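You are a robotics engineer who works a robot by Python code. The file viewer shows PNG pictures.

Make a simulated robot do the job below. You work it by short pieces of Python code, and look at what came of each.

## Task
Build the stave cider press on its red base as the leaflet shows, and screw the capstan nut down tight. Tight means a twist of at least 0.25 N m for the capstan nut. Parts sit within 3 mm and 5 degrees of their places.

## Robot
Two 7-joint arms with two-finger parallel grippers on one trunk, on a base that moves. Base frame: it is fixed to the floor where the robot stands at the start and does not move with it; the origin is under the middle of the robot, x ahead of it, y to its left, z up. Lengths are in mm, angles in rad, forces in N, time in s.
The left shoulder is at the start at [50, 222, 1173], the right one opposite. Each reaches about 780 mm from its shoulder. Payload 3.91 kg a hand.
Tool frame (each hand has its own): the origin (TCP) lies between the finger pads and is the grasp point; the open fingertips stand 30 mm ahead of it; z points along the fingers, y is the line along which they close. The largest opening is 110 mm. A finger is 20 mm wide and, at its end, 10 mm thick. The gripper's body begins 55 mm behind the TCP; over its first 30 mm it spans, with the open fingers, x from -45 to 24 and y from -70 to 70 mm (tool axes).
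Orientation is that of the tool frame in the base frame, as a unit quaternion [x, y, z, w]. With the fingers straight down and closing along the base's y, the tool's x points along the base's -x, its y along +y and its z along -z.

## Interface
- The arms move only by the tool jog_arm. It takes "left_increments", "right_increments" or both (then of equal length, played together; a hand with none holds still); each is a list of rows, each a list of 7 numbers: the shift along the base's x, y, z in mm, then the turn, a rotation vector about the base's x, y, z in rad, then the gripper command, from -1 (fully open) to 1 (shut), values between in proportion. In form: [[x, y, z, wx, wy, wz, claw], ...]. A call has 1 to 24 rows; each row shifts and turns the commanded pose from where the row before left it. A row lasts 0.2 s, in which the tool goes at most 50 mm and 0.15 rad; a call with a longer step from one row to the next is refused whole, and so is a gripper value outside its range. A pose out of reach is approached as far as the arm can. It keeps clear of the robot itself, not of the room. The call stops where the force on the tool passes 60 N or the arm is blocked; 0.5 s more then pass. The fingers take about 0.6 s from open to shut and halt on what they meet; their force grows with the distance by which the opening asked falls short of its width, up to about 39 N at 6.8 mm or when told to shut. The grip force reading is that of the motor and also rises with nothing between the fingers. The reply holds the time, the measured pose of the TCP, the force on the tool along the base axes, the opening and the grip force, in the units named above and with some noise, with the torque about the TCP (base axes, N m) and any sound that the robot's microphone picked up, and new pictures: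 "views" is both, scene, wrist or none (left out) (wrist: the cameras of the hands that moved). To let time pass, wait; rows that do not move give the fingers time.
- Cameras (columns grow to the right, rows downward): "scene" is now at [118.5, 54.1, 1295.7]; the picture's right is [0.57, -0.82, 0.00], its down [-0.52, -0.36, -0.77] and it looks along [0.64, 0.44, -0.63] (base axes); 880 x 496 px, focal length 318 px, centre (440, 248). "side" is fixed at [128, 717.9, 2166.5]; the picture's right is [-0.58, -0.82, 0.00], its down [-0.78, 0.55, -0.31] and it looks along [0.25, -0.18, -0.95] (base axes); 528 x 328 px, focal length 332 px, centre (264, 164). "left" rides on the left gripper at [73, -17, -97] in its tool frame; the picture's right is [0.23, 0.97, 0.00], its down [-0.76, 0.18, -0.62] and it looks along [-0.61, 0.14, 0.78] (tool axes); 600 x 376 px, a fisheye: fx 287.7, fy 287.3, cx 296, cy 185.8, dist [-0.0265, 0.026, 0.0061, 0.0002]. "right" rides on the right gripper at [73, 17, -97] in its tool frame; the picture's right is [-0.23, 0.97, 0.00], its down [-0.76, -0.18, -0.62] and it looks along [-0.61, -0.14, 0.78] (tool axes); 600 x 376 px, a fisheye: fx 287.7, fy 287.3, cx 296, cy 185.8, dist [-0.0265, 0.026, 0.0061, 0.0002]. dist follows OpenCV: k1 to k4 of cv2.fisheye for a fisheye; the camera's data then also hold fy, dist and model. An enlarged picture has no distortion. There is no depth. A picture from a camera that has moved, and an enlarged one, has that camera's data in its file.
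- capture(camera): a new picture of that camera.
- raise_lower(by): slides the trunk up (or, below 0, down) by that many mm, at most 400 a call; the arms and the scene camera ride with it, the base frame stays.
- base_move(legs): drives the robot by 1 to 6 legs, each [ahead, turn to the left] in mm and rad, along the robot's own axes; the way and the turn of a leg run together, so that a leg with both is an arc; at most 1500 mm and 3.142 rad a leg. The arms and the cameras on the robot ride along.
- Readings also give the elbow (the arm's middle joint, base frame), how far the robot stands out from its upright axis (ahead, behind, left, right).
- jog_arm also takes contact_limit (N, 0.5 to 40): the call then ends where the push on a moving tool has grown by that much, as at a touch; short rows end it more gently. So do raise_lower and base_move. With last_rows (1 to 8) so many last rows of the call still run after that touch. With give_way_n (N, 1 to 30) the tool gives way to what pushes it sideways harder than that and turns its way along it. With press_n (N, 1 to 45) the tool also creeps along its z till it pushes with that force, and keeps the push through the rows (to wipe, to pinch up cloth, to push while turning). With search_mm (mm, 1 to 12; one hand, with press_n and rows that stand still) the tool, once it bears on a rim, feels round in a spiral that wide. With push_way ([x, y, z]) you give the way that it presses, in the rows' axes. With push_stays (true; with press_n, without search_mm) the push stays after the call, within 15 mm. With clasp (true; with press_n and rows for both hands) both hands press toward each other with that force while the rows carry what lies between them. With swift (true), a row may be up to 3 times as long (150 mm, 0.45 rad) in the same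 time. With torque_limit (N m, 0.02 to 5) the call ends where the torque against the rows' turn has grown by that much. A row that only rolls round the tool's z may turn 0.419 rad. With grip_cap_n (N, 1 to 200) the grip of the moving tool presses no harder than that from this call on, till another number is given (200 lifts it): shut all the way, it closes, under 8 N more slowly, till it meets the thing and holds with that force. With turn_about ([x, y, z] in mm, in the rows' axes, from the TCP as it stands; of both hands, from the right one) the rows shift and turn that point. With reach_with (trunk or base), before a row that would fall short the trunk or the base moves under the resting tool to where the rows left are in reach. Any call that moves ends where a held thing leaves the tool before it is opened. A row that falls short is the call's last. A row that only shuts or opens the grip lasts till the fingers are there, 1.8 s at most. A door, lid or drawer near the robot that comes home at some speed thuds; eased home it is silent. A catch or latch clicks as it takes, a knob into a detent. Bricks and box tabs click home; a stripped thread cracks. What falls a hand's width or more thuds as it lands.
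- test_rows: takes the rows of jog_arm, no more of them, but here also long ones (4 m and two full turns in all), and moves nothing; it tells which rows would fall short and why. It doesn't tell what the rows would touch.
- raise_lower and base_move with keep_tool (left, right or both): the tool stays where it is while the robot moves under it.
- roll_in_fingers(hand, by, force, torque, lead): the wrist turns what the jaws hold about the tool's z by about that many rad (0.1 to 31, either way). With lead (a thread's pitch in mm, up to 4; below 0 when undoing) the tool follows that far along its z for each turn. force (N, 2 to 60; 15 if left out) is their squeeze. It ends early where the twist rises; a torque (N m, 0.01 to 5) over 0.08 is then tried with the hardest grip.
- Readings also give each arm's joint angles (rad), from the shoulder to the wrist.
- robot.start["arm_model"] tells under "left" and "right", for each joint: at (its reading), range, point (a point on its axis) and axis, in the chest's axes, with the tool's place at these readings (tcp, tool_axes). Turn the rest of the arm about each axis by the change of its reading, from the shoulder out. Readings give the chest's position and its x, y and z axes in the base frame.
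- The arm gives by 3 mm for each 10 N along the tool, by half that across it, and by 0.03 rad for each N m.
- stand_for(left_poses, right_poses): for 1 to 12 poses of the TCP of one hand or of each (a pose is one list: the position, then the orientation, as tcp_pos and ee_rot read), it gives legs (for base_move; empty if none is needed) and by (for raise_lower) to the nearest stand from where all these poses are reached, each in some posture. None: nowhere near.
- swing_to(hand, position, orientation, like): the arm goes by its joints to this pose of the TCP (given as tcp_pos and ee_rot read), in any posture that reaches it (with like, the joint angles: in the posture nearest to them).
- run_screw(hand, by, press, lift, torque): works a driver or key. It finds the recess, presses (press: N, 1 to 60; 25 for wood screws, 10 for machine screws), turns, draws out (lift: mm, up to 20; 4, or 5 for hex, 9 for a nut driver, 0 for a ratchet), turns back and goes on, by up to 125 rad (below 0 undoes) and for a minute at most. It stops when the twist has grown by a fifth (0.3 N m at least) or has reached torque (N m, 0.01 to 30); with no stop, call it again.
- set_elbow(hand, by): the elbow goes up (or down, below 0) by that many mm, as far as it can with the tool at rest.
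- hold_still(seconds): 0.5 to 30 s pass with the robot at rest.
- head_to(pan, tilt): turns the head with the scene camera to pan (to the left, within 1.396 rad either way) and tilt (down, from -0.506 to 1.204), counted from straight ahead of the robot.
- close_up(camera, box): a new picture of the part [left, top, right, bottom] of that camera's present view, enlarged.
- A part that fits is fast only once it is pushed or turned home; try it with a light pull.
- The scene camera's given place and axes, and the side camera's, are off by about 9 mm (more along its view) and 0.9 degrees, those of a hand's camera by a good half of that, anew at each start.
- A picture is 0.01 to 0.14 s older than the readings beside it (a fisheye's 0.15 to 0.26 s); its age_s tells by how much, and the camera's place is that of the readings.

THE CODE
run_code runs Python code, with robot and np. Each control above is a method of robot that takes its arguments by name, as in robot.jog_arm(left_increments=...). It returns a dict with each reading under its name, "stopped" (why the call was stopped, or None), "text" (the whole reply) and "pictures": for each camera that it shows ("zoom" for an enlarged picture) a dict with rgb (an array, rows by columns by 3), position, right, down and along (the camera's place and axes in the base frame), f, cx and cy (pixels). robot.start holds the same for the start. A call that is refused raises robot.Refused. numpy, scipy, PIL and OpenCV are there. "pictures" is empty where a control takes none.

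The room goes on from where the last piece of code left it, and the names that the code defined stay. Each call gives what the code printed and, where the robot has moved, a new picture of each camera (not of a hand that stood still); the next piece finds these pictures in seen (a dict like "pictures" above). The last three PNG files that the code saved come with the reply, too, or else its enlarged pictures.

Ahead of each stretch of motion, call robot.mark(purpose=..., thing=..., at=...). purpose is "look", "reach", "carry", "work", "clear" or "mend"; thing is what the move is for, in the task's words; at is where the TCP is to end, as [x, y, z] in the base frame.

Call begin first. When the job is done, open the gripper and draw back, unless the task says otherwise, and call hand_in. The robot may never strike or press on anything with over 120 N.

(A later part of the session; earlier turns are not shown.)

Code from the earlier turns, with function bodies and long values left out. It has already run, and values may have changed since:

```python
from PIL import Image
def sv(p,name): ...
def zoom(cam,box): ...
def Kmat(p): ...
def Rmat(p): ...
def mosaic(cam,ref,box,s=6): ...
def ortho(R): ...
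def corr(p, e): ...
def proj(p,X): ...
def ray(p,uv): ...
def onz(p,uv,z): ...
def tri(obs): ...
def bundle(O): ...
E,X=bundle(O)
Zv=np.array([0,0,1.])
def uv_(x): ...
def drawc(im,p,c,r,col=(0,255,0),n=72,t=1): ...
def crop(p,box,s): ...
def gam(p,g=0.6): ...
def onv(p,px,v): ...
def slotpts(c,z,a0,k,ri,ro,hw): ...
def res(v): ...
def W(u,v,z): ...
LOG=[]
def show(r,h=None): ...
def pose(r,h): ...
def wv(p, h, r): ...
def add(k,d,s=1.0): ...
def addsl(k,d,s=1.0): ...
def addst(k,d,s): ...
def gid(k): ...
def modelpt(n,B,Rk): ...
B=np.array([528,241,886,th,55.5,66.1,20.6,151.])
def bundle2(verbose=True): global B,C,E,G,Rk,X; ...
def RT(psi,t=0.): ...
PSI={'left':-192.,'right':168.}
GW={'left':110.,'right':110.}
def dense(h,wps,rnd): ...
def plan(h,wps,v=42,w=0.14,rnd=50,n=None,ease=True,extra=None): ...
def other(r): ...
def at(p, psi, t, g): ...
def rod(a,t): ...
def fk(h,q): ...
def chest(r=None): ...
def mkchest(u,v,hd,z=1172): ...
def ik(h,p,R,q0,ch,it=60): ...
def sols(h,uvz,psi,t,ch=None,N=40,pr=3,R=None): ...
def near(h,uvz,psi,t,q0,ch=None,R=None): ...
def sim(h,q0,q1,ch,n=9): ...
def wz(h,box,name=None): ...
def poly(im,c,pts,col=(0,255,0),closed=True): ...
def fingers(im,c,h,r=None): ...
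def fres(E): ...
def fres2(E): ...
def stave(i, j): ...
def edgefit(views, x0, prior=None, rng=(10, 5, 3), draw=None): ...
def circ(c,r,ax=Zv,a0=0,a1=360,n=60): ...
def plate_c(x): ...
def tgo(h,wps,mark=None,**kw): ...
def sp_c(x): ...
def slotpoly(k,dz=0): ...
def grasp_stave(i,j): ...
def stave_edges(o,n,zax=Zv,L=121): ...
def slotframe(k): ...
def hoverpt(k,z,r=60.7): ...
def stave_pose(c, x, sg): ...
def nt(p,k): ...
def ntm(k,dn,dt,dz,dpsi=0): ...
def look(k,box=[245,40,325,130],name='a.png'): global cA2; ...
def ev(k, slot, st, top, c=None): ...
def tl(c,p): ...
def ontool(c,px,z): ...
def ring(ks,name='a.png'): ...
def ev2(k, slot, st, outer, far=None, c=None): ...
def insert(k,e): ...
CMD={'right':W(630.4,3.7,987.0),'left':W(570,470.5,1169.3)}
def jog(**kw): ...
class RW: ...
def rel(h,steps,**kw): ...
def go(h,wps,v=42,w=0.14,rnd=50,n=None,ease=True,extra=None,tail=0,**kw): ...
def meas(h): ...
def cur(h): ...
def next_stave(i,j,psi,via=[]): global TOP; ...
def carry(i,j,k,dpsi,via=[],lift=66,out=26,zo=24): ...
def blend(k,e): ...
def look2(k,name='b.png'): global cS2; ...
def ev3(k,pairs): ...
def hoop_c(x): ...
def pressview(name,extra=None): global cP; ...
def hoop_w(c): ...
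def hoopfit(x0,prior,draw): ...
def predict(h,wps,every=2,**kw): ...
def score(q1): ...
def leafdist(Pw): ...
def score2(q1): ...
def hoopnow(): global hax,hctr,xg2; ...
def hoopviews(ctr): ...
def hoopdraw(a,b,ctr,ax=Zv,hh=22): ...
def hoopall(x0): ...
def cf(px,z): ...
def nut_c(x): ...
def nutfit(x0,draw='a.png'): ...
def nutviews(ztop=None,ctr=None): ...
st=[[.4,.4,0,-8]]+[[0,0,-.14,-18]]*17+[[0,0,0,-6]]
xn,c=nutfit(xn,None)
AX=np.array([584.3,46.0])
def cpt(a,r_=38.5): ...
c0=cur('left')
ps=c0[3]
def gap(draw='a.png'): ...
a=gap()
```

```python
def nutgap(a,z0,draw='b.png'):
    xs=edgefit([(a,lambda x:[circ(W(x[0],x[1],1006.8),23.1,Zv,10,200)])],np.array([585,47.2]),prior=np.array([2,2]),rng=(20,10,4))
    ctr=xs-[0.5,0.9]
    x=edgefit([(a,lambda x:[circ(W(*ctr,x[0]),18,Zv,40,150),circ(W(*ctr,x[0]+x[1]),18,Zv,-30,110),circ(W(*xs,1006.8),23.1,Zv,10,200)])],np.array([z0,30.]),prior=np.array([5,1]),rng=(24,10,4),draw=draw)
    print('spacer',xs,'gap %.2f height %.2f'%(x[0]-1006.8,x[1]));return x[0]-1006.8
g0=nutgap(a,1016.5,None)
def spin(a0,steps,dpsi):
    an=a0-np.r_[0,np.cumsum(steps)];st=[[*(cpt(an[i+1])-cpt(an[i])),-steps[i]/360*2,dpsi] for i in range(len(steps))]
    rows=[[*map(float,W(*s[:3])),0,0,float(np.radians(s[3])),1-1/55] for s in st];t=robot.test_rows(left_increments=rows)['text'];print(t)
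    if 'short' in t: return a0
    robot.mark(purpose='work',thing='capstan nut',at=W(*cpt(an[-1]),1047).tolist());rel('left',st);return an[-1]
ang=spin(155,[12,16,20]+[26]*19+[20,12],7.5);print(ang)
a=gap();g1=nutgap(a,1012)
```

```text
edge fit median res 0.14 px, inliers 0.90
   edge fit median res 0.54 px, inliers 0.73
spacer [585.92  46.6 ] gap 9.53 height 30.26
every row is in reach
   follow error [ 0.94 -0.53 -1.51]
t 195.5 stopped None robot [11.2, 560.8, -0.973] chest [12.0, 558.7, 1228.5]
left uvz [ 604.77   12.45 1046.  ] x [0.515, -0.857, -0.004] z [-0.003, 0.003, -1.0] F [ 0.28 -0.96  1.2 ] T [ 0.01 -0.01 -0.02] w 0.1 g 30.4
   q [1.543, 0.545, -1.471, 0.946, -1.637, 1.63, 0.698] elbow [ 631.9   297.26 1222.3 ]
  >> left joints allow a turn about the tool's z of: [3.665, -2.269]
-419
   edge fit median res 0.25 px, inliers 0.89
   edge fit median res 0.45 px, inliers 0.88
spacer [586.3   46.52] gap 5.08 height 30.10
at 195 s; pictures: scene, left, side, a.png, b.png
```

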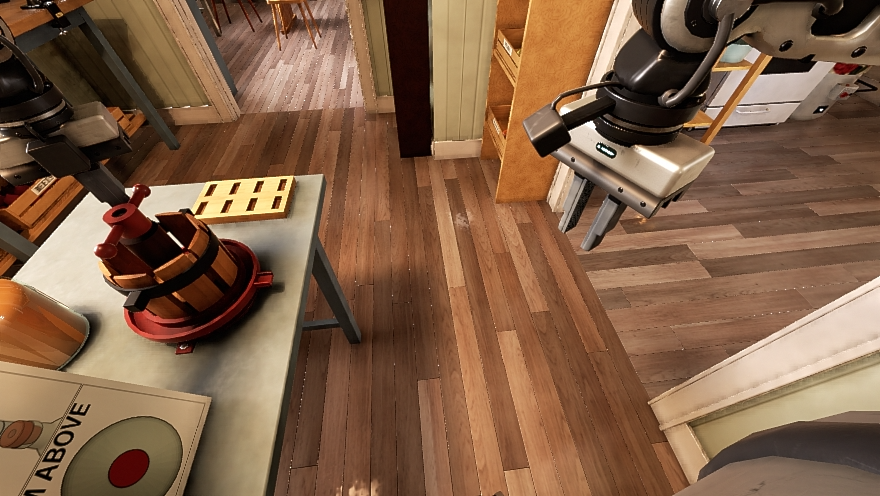

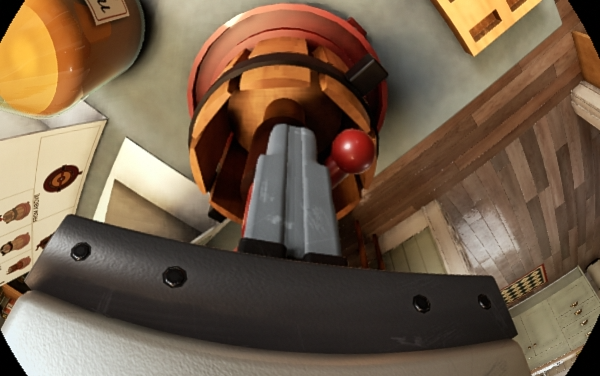

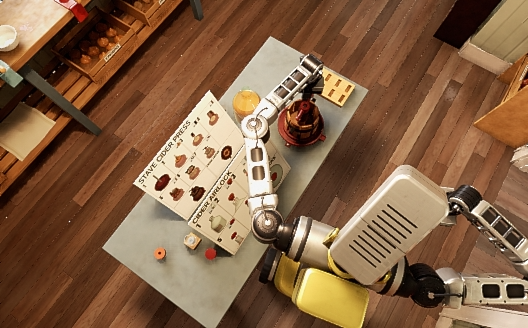

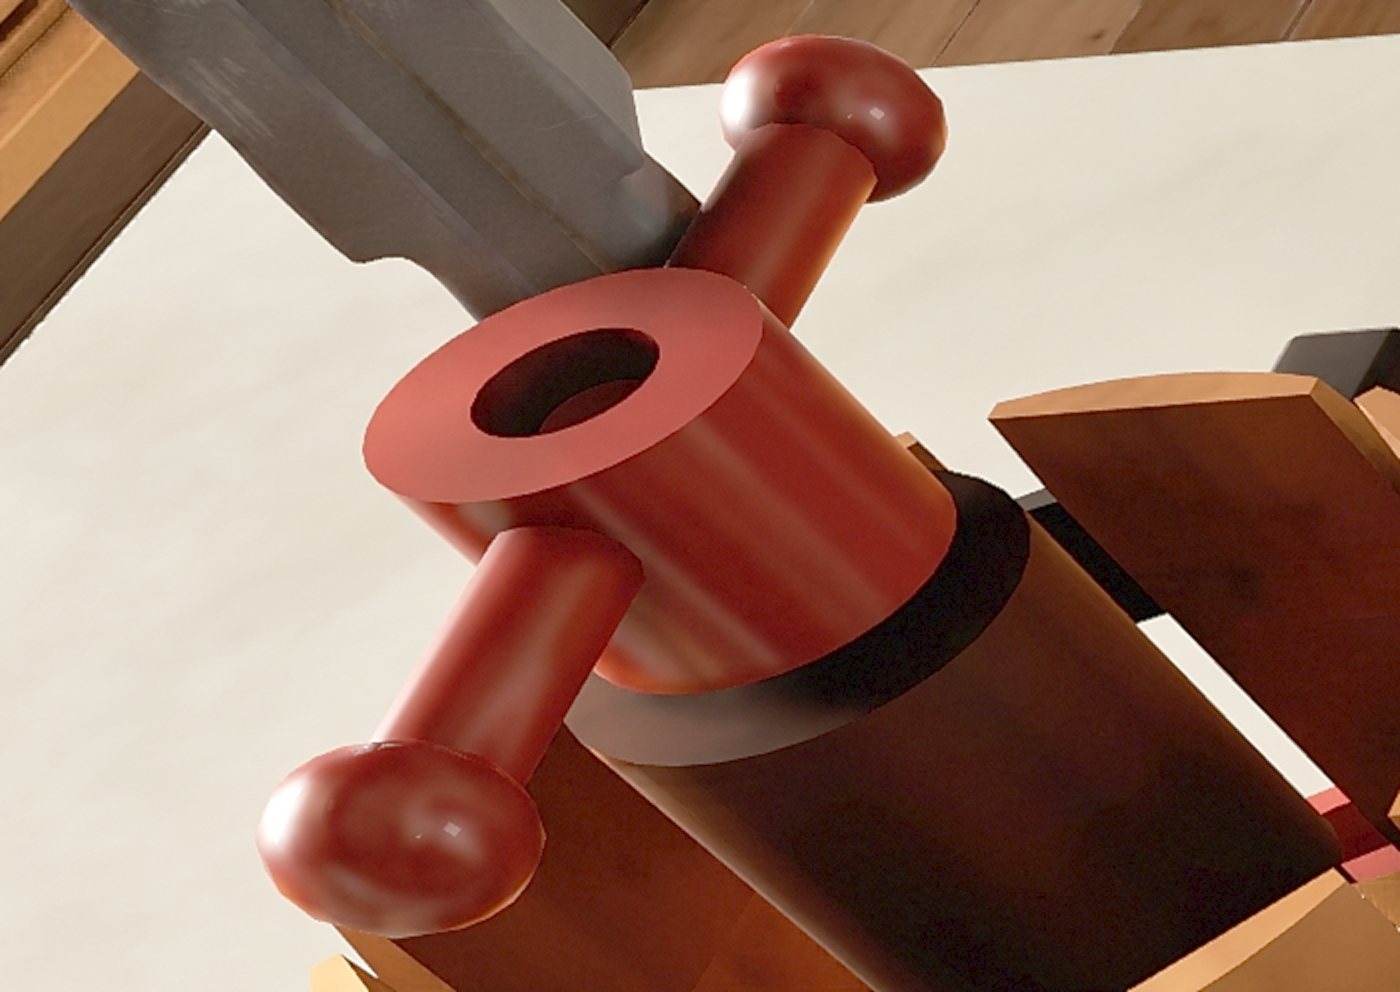

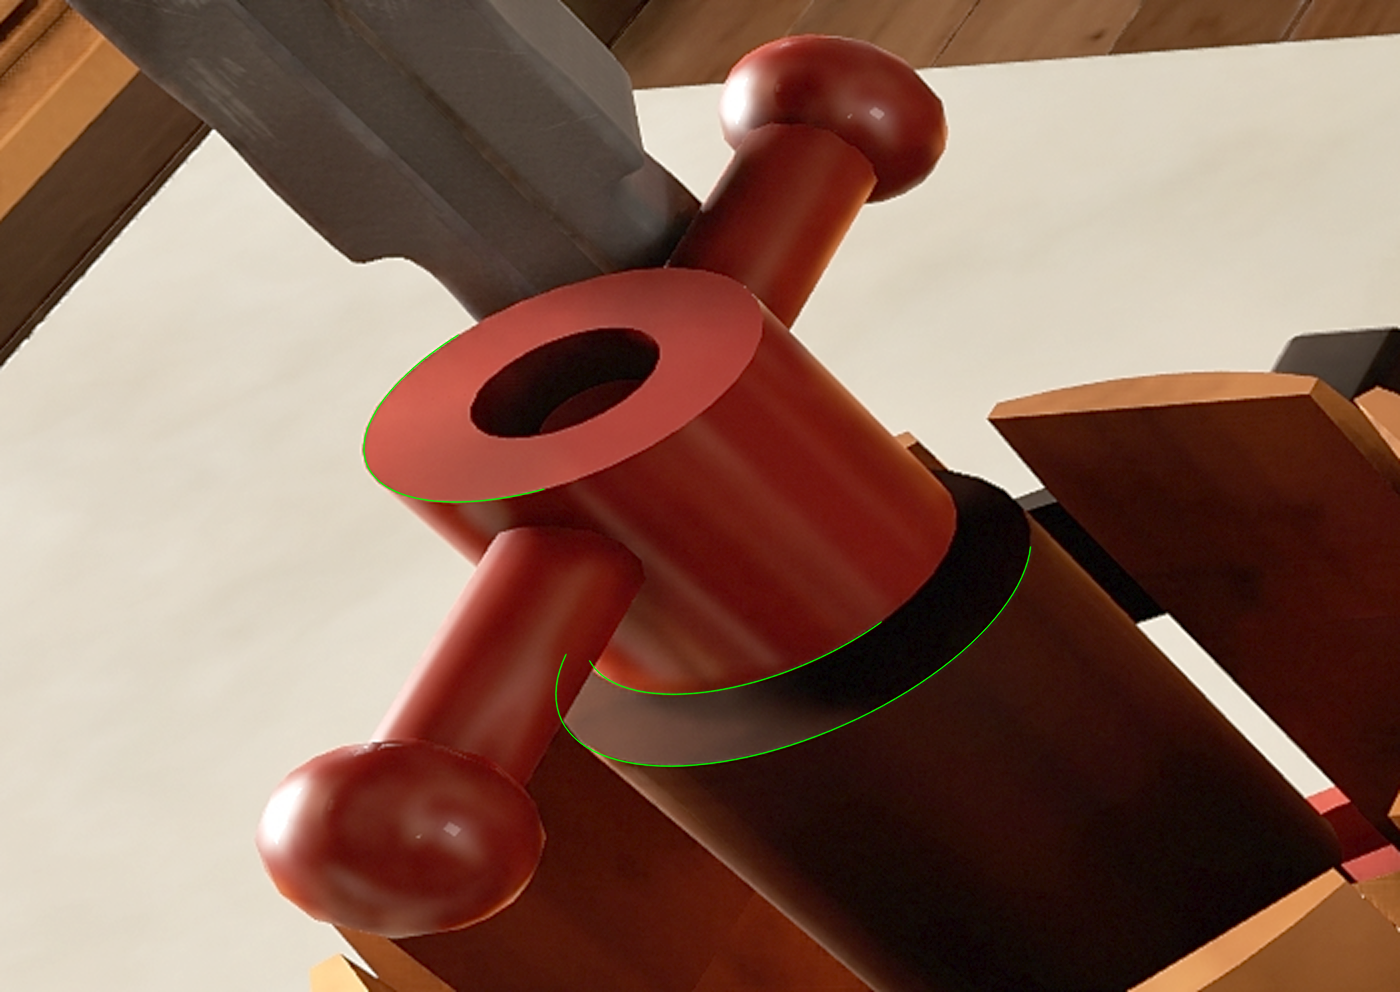

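```python
ang=spin(ang,[14,20]+[26]*12+[22,16],6.2);print(ang)
a=gap();g2=nutgap(a,1008.8)
c0=cur('left')
if not LOG[-1]['stopped']:
    r=tgo('left',[[*cpt(ang+7),1058,c0[3],0,1],[*cpt(ang+7),1084,46,0,6],[*AX,1084,54,0,48]],('reach','capstan nut'),v=16,rnd=8)
    c=crop(corr(wz('left',[190,0,420,220]),E['left']),[0,0,600,600],1.6);cW=c;im=gam(c,.55)['rgb'].copy();poly(im,c,circ(W(*AX,1006.8+g2+30),18));Image.fromarray(im).save('c.png')
```

```text
every row is in reach
   follow error [-0.77  2.5  -0.88]
t 199.1 stopped None robot [11.2, 560.8, -0.973] chest [12.0, 558.8, 1228.5]
left uvz [ 588.11   10.16 1044.2 ] x [0.762, 0.648, -0.004] z [-0.004, -0.003, -1.0] F [0.67 0.92 1.2 ] T [-0.01 -0.02  0.02] w 0.1 g 30.1
   q [1.515, 0.527, -1.424, 0.986, -1.674, 1.641, 2.485] elbow [ 628.38  295.27 1215.2 ]
  >> left joints allow a turn about the tool's z of: [5.411, -0.524]
-803
   edge fit median res 0.48 px, inliers 0.85
   edge fit median res 0.51 px, inliers 0.81
spacer [586.13  46.46] gap 1.86 height 30.09
7 every row is in reach
   follow error [0.35 0.81 1.7 ]
t 200.8 stopped None robot [11.2, 560.9, -0.973] chest [12.0, 558.7, 1228.4]
left uvz [ 584.65   46.81 1085.7 ] x [0.591, 0.807, -0.002] z [0.001, -0.004, -1.0] F [-0.05  0.44 -0.5 ] T [-0.01 -0.03  0.03] w 48.4 g 0.1
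   q [1.585, 0.667, -1.428, 1.241, -1.613, 1.714, 2.841] elbow [ 659.15  324.64 1232.6 ]
  >> left joints allow a turn about the tool's z of: [5.76, -0.175]
at 201 s; pictures: scene, left, side, a.png, b.png, c.png
```

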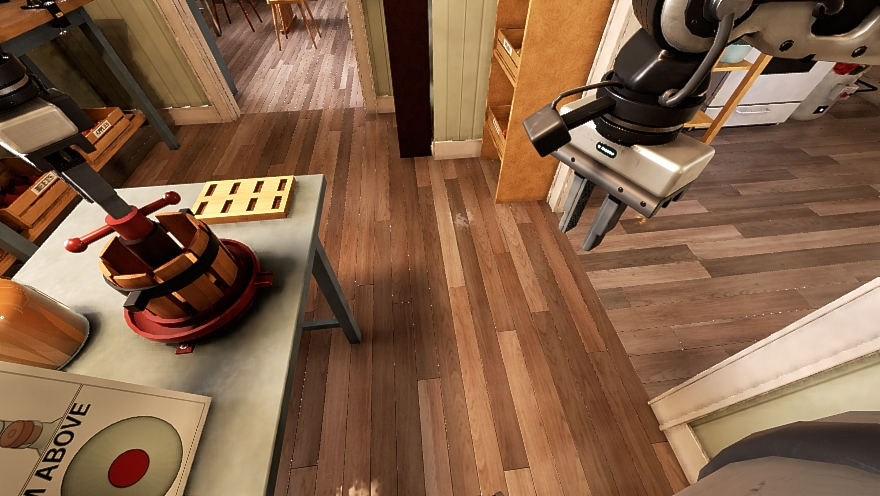

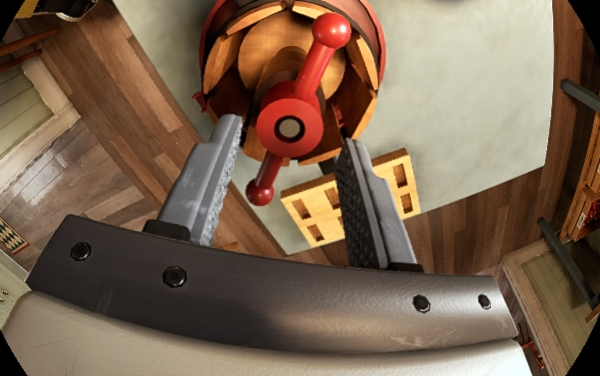

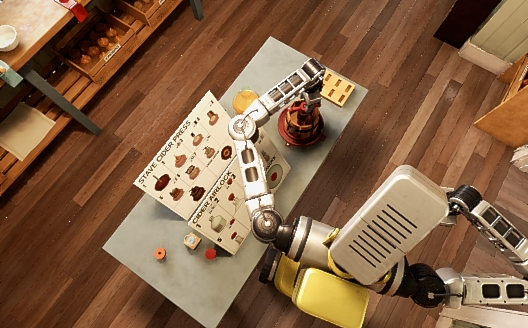

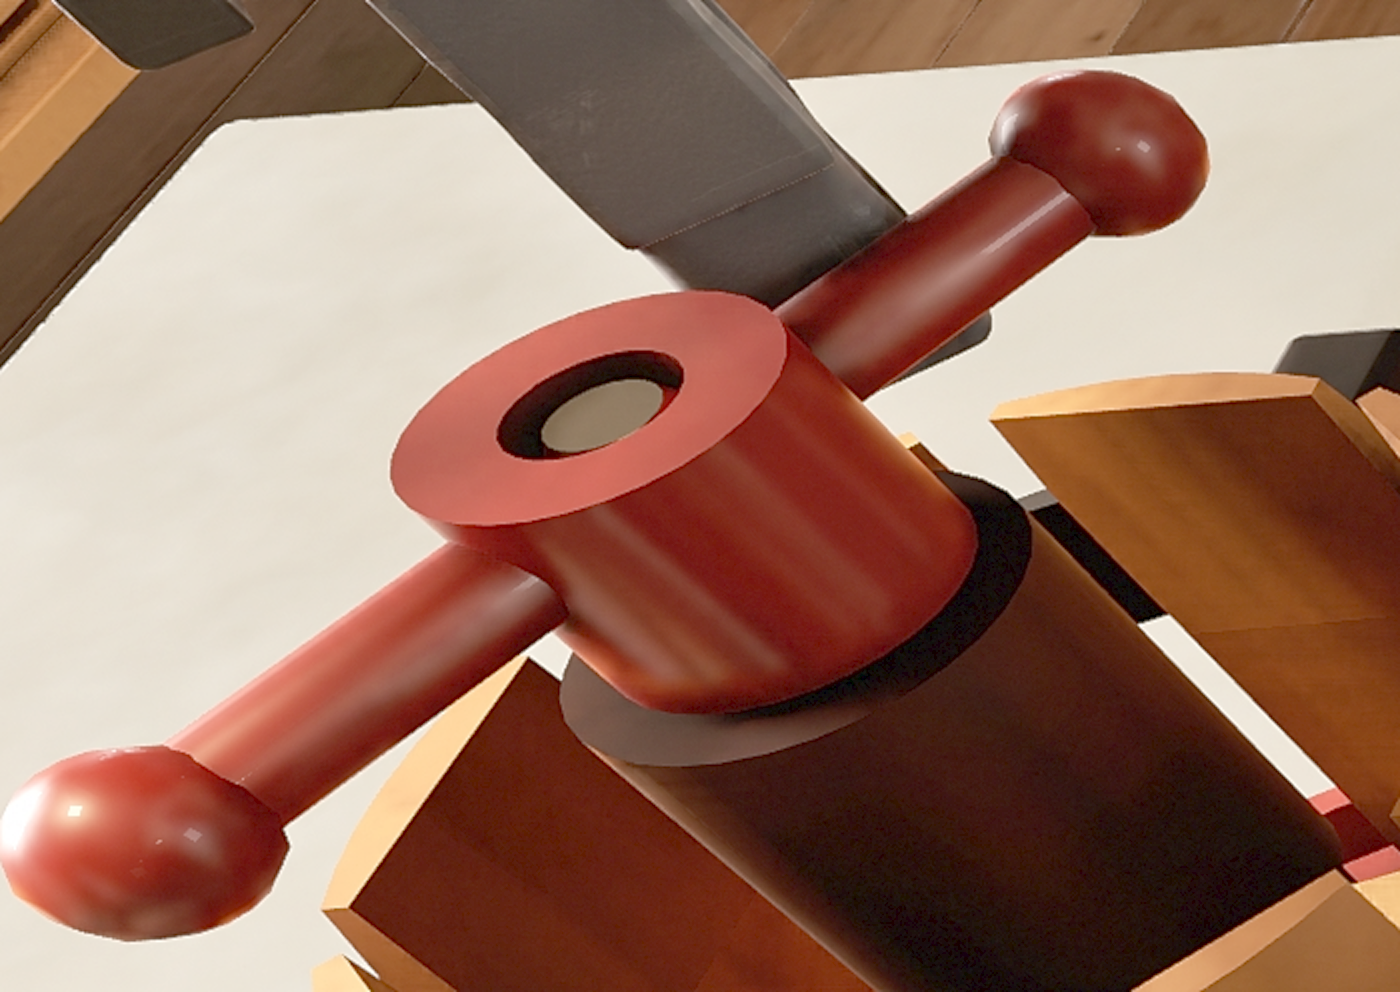

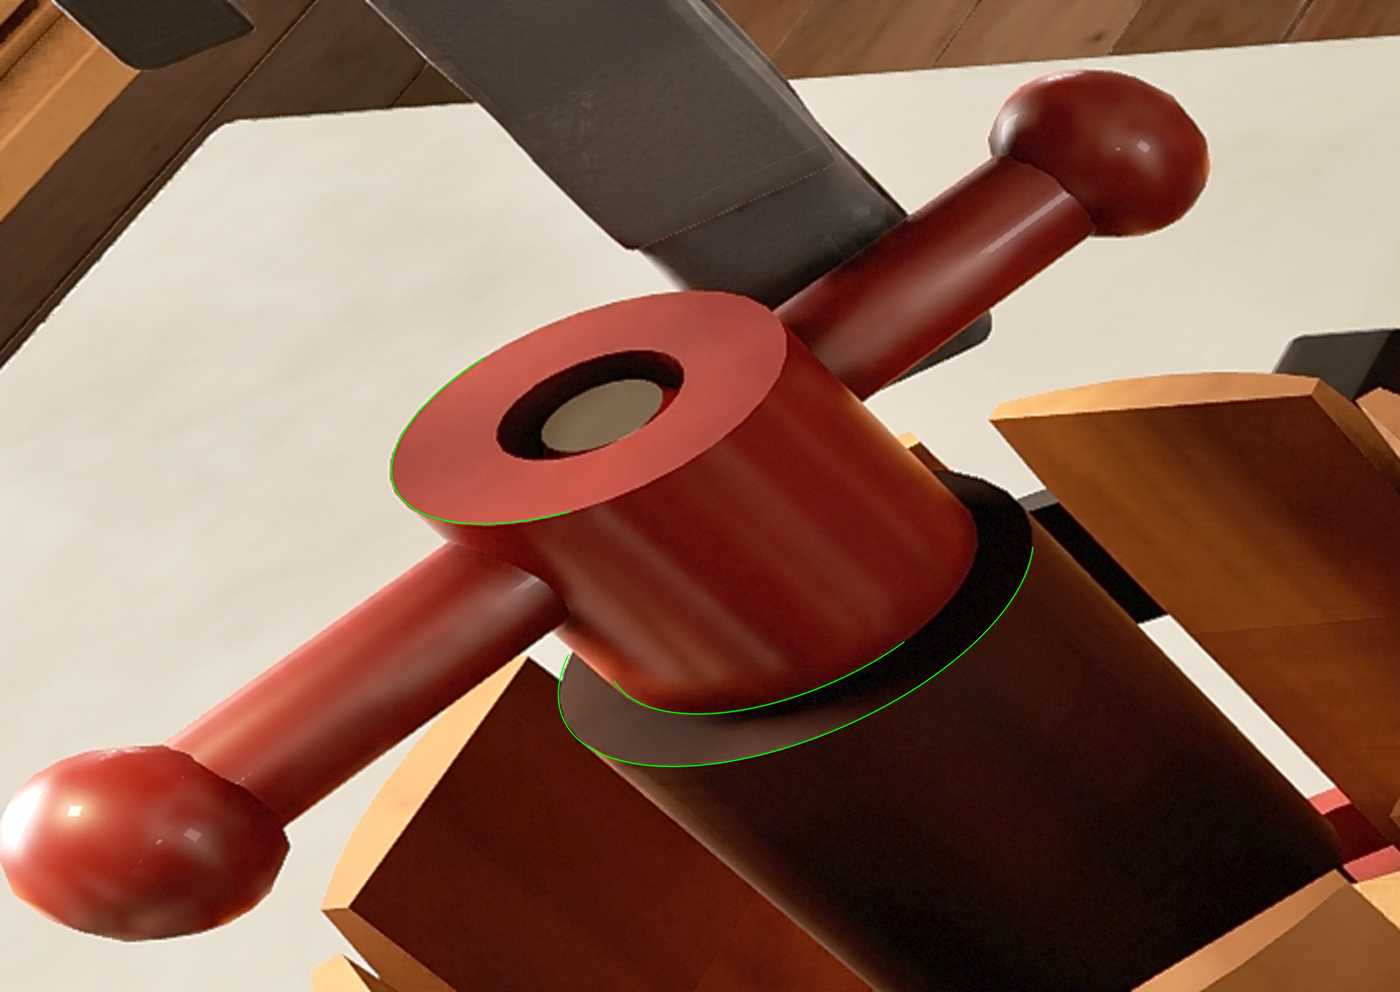

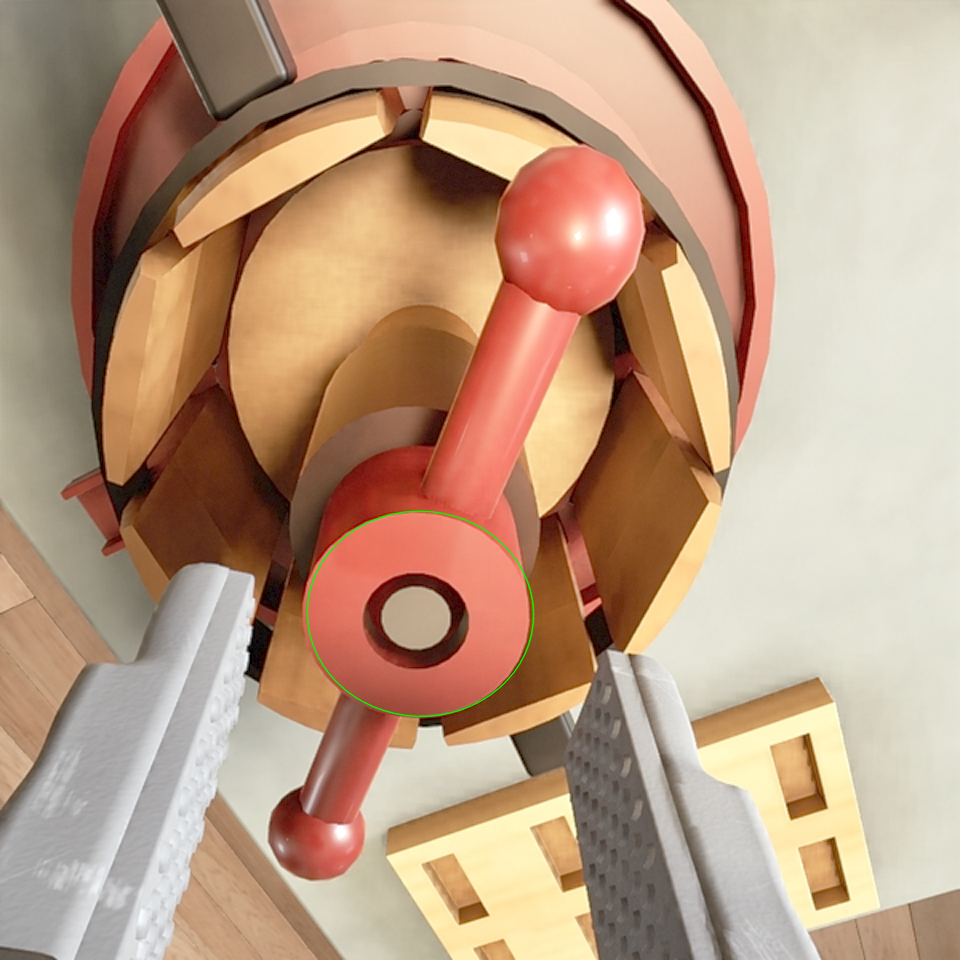

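```python
print(cur('left'), meas('left'), PSI, GW)
```

```text
[ 584.37   46.16 1084.34   53.76   -0.14   48.  ] [ 584.65   46.81 1085.7    53.76   -0.14   48.  ] {'left': np.float64(54.0), 'right': 27} {'left': np.float64(48.0), 'right': np.float64(22.0)}
at 201 s; pictures: none, as the robot has not moved
```

```python
robot.mark(purpose='reach',thing='capstan nut',at=W(584.4,46.2,1045.5).tolist())
r=rel('left',[[0,0,-18],[0,0,-15],[0,0,-6],[0,0,0,0,42],[0,0,0,0,0]])
print(r['text'])
a=gap(); nutgap(a,1008.7)
```

```text
follow error [-0.08  1.1   0.56]
t 202.8 stopped None robot [11.2, 560.9, -0.973] chest [12.3, 558.8, 1228.4]
left uvz [ 584.29   47.26 1045.9 ] x [0.591, 0.807, -0.002] z [0.001, -0.004, -1.0] F [ 2.07 -0.46  0.7 ] T [-0.02  0.02 -0.03] w 35.1 g 39.1
   q [1.517, 0.672, -1.445, 1.251, -1.644, 1.641, 2.841] elbow [ 659.88  328.31 1216.7 ]
  >> left_mean force: [1.87, -0.52, 0.15]
  >> right_mean force: [0.13, -0.07, -0.24]
  >> left joints allow a turn about the tool's z of: [5.76, -0.175]
t: 202.8
left_tcp_pos: [530.5, 249.4, 1045.9]
left_ee_rot: [0.797, 0.604, 0.0, 0.002]
left_contact_force: [2.1, 0.3, 0.7]
left_mean force: [1.87, -0.52, 0.15]
left_ft_torque: [-0.02, 0.01, -0.03]
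left_gripper_width: 35.1
left_finger_force: 39.1
left_joint angles: [1.517, 0.672, -1.445, 1.251, -1.644, 1.641, 2.841]
left_elbow: [502.6, 539.1, 1216.7]
right_tcp_pos: [-32.2, 166.7, 1092.5]
right_ee_rot: [0.916, 0.402, -0.001, -0.002]
right_contact_force: [0.3, -0.2, 0.3]
right_mean force: [0.13, -0.07, -0.24]
right_ft_torque: [0.02, -0.04, -0.01]
right_gripper_width: 21.6
right_finger_force: 0.0
right_joint angles: [2.018, 1.279, -1.822, 2.37, -1.354, 1.606, -0.723]
right_elbow: [-319.2, 154.4, 1269.8]
left joints allow a turn about the tool's z of: [5.76, -0.175]
trunk travel left (down, up): [-470.0, 13.0]
robot x, y, heading: [11.2, 560.9, -0.973]
stands out: [606.0, 293.0, 457.0, 564.0]
chest position: [12.3, 558.8, 1228.4]
chest axes: [[0.5648, -0.8253, -0.0001], [0.8253, 0.5648, -0.0003], [0.0003, 0.0, 1.0]]
head pan, tilt: [-0.36, 0.878]
   edge fit median res 0.47 px, inliers 0.85
   edge fit median res 0.80 px, inliers 0.72
spacer [586.12  46.54] gap 1.75 height 30.13
at 203 s; pictures: scene, left, side, a.png, b.png
```

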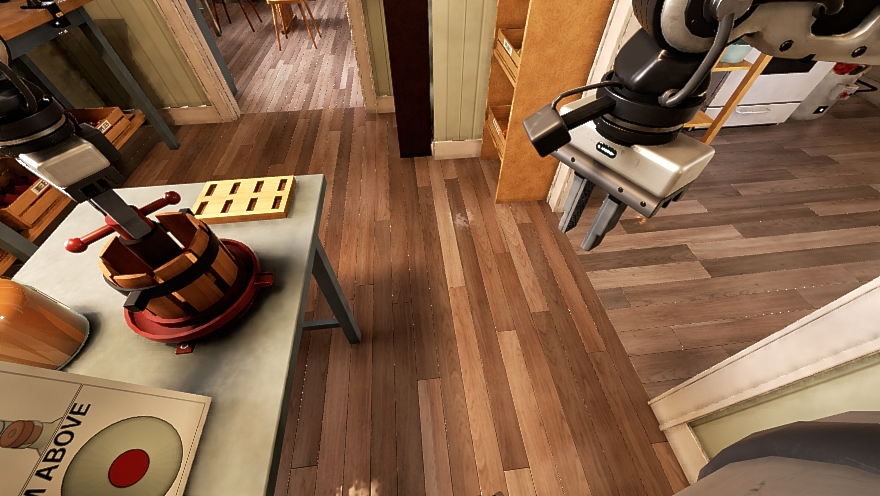

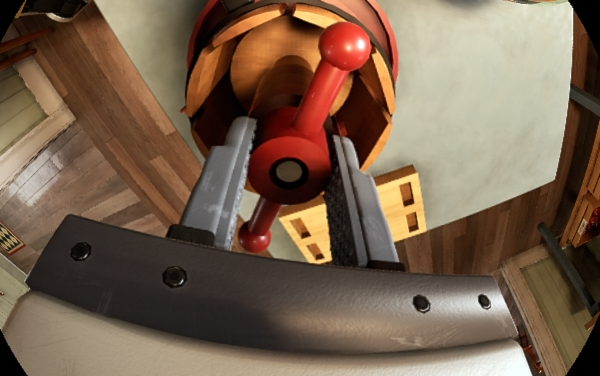

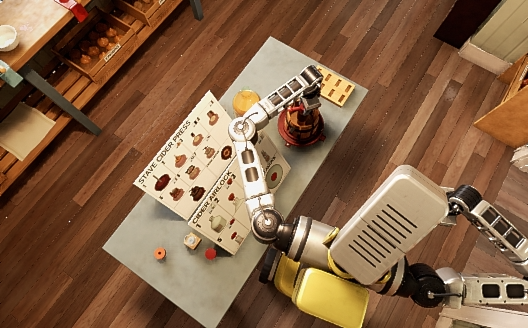

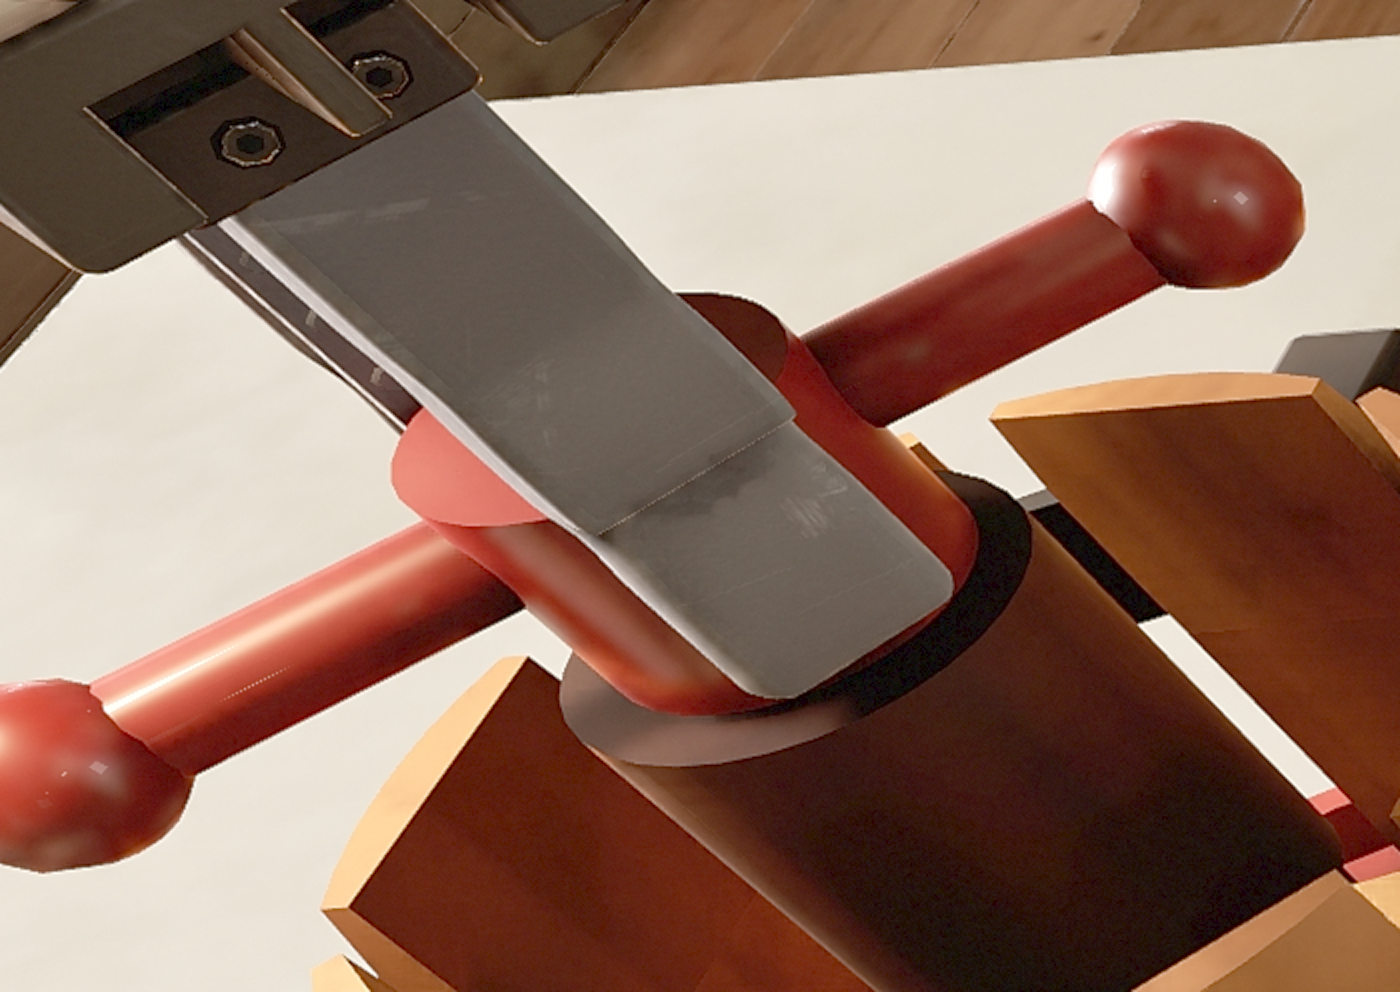

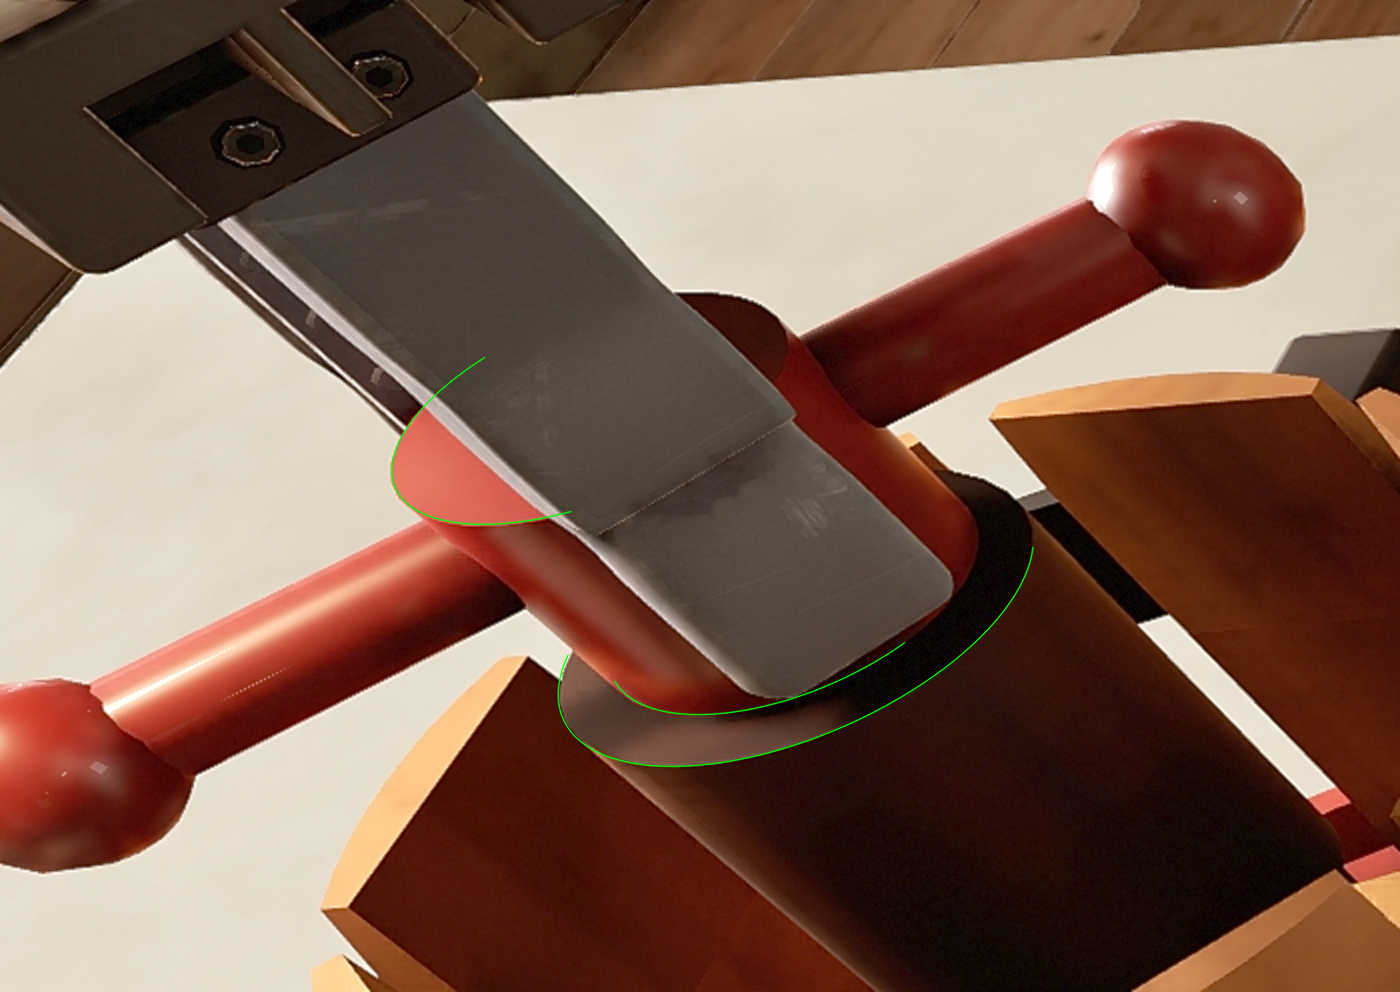

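```python
robot.mark(purpose='work',thing='capstan nut',at=W(584.4,46.2,1043.7).tolist())
def turnrows(ds): return [[0,0,-3*d/360,-d] for d in ds]
r=rel('left',turnrows([6]+[8.4]*14+[7,6,5,5,4,4,4,4,4]),torque_limit=0.3)
print(r['text'][:600])
a=gap(); nutgap(a,1007.3)
```

```text
follow error [-1.22 -0.5   0.64]
t 208.1 stopped None robot [11.2, 560.9, -0.973] chest [11.8, 559.2, 1228.4]
left uvz [ 583.13   45.88 1044.7 ] x [-0.388, -0.922, 0.006] z [-0.002, -0.005, -1.0] F [1.01 4.11 2.4 ] T [-0.07 -0.01  0.01] w 34.1 g 35.2
   q [1.522, 0.672, -1.461, 1.244, -1.632, 1.63, -0.072] elbow [ 659.59  323.83 1217.6 ]
  >> left joints allow a turn about the tool's z of: [2.793, -2.967]
t: 208.1
left_tcp_pos: [529.9, 247.7, 1044.7]
left_ee_rot: [-0.693, 0.721, -0.002, -0.002]
left_contact_force: [-0.5, 4.2, 2.4]
left_ft_torque: [-0.06, -0.03, 0.01]
left_gripper_width: 34.1
left_finger_force: 35.2
left_joint angles: [1.522, 0.672, -1.461, 1.244, -1.632, 1.63, -0.072]
left_elbow: [503.9, 534.8, 1217.6]
right_tcp_pos: [-32.6, 167.0, 1092.7]
right_ee_rot: [0.916, 0.402, -0.001, -0.001]
right_contact_force: [0.1, 0.2, 0.6]
right_ft_torque: [-0.03, 0.02, 0.01]
right_gripper_width: 21.6
right_finger_force: 0.1
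right_joint angles: [2.018, 1.279, -1.822, 2.37, -1.354, 1.606, -0.723]
r
   edge fit median res 0.57 px, inliers 0.85
   edge fit median res 0.71 px, inliers 0.77
spacer [586.21  46.48] gap 0.33 height 30.07
at 208 s; pictures: scene, left, side, a.png, b.png
```

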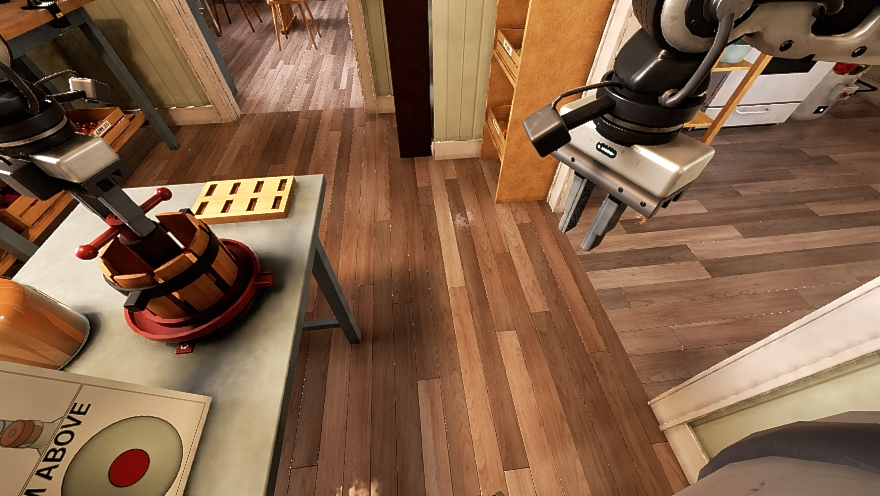

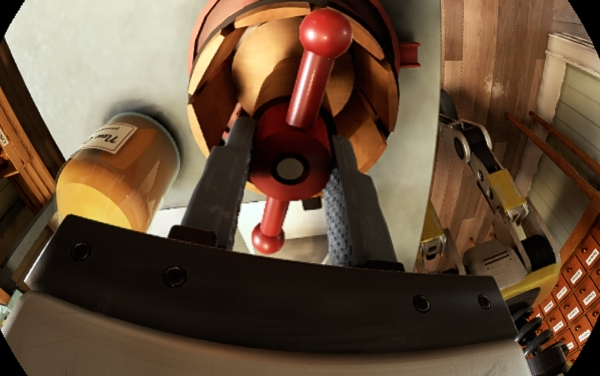

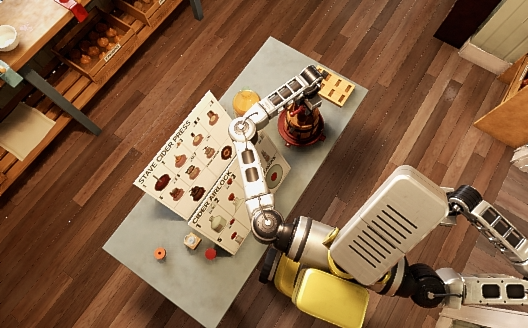

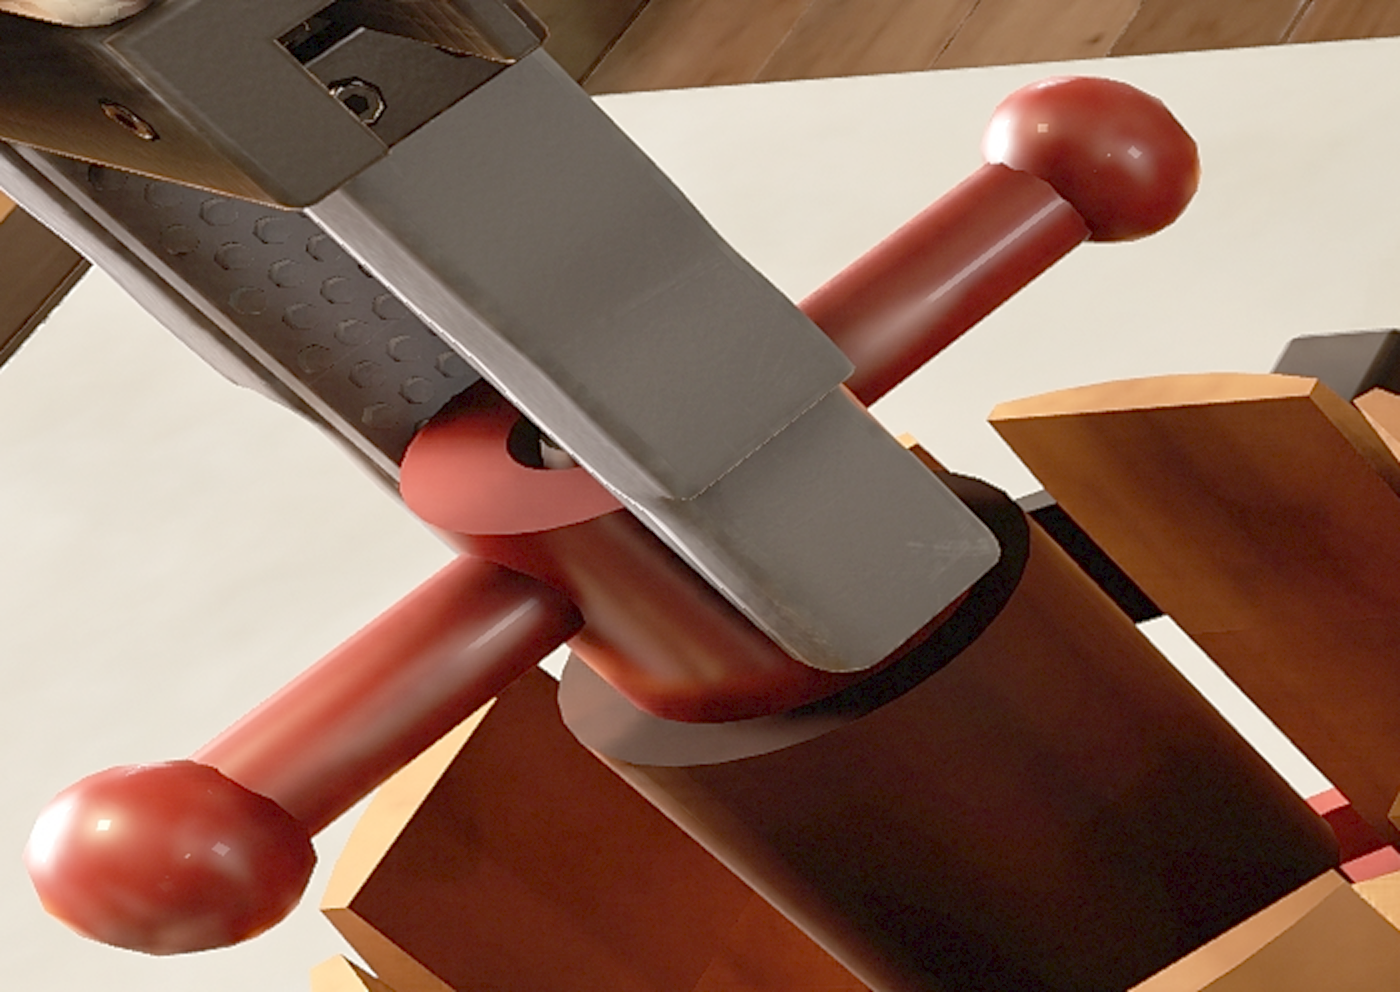

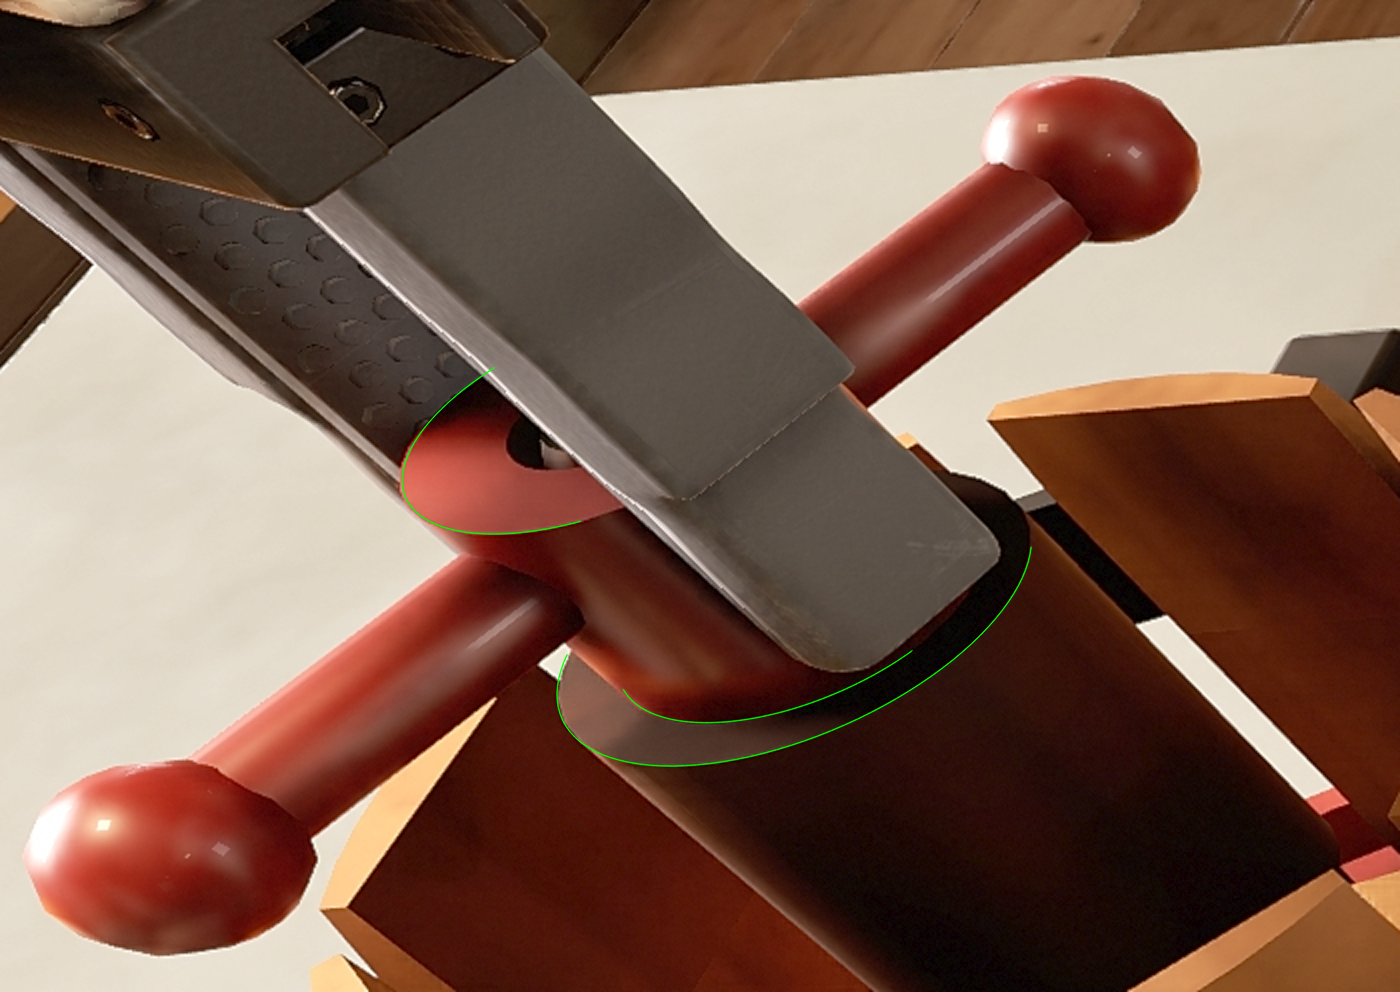

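```python
r=rel('left',turnrows([4]*24),torque_limit=0.4)
print(r['text'][:700])
a=gap(); nutgap(a,1007.0)
```

```text
follow error [-0.93 -0.85  0.  ]
t 210.0 stopped stopped in row 7 (left hand): the torque grew by the amount asked; the commanded pose is now the measured one robot [11.2, 560.8, -0.973] chest [12.1, 558.8, 1228.4]
left uvz [ 583.18   45.44 1044.5 ] x [-0.734, -0.679, -0.001] z [-0.0, 0.002, -1.0] F [ 2.06 -0.77  0.9 ] T [-0.    0.04 -0.43] w 34.1 g 34.5
   q [1.524, 0.668, -1.463, 1.241, -1.632, 1.634, -0.496] elbow [ 656.21  325.63 1220.4 ]
  >> left joints allow a turn about the tool's z of: [2.443, -3.491]
  >> stopped in row 7 (left hand): the torque grew by the amount asked; the commanded pose is now the measured one
t: 210.0
left_tcp_pos: [530.1, 247.3, 1044.5]
left_ee_rot: [-0.525, 0.851, 0.001, 0.0]
left_contact_force: [2.2, 0.0, 0.9]
left_ft_torque: [-0.02, 0.04, -0.43]
left_gripper_width: 34.1
left_finger_force: 34.5
left_joint angles: [1.524, 0.668, -1.463, 1.241, -1.632, 1.634, -0.496]
left_elbow: [500.1, 535.3, 1220.4]
right_tcp_pos: [-32.3, 166.6, 1092.5]
right_ee_rot: [0.916, 0.402, -0.001, -0.001]
right_contact_force: [-0.7, -0.7, -0.2]
right_ft_torque: [-0.01, 0.0, 0.02]
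right_gripper_width: 21.6
right_finger_force: 0.0
right_joint angles: [2.018, 1.279, -1.822, 2.37, -1.354, 1.606, -0.723]
right_elbow: [-319.2, 154.4, 1269.8]
left joints allow a turn about the tool's z of: [2.443, -3.491]
tr
   edge fit median res 0.63 px, inliers 0.87
   edge fit median res 0.75 px, inliers 0.69
spacer [586.01  46.61] gap 1.82 height 28.63
at 210 s; pictures: scene, left, side, a.png, b.png
```

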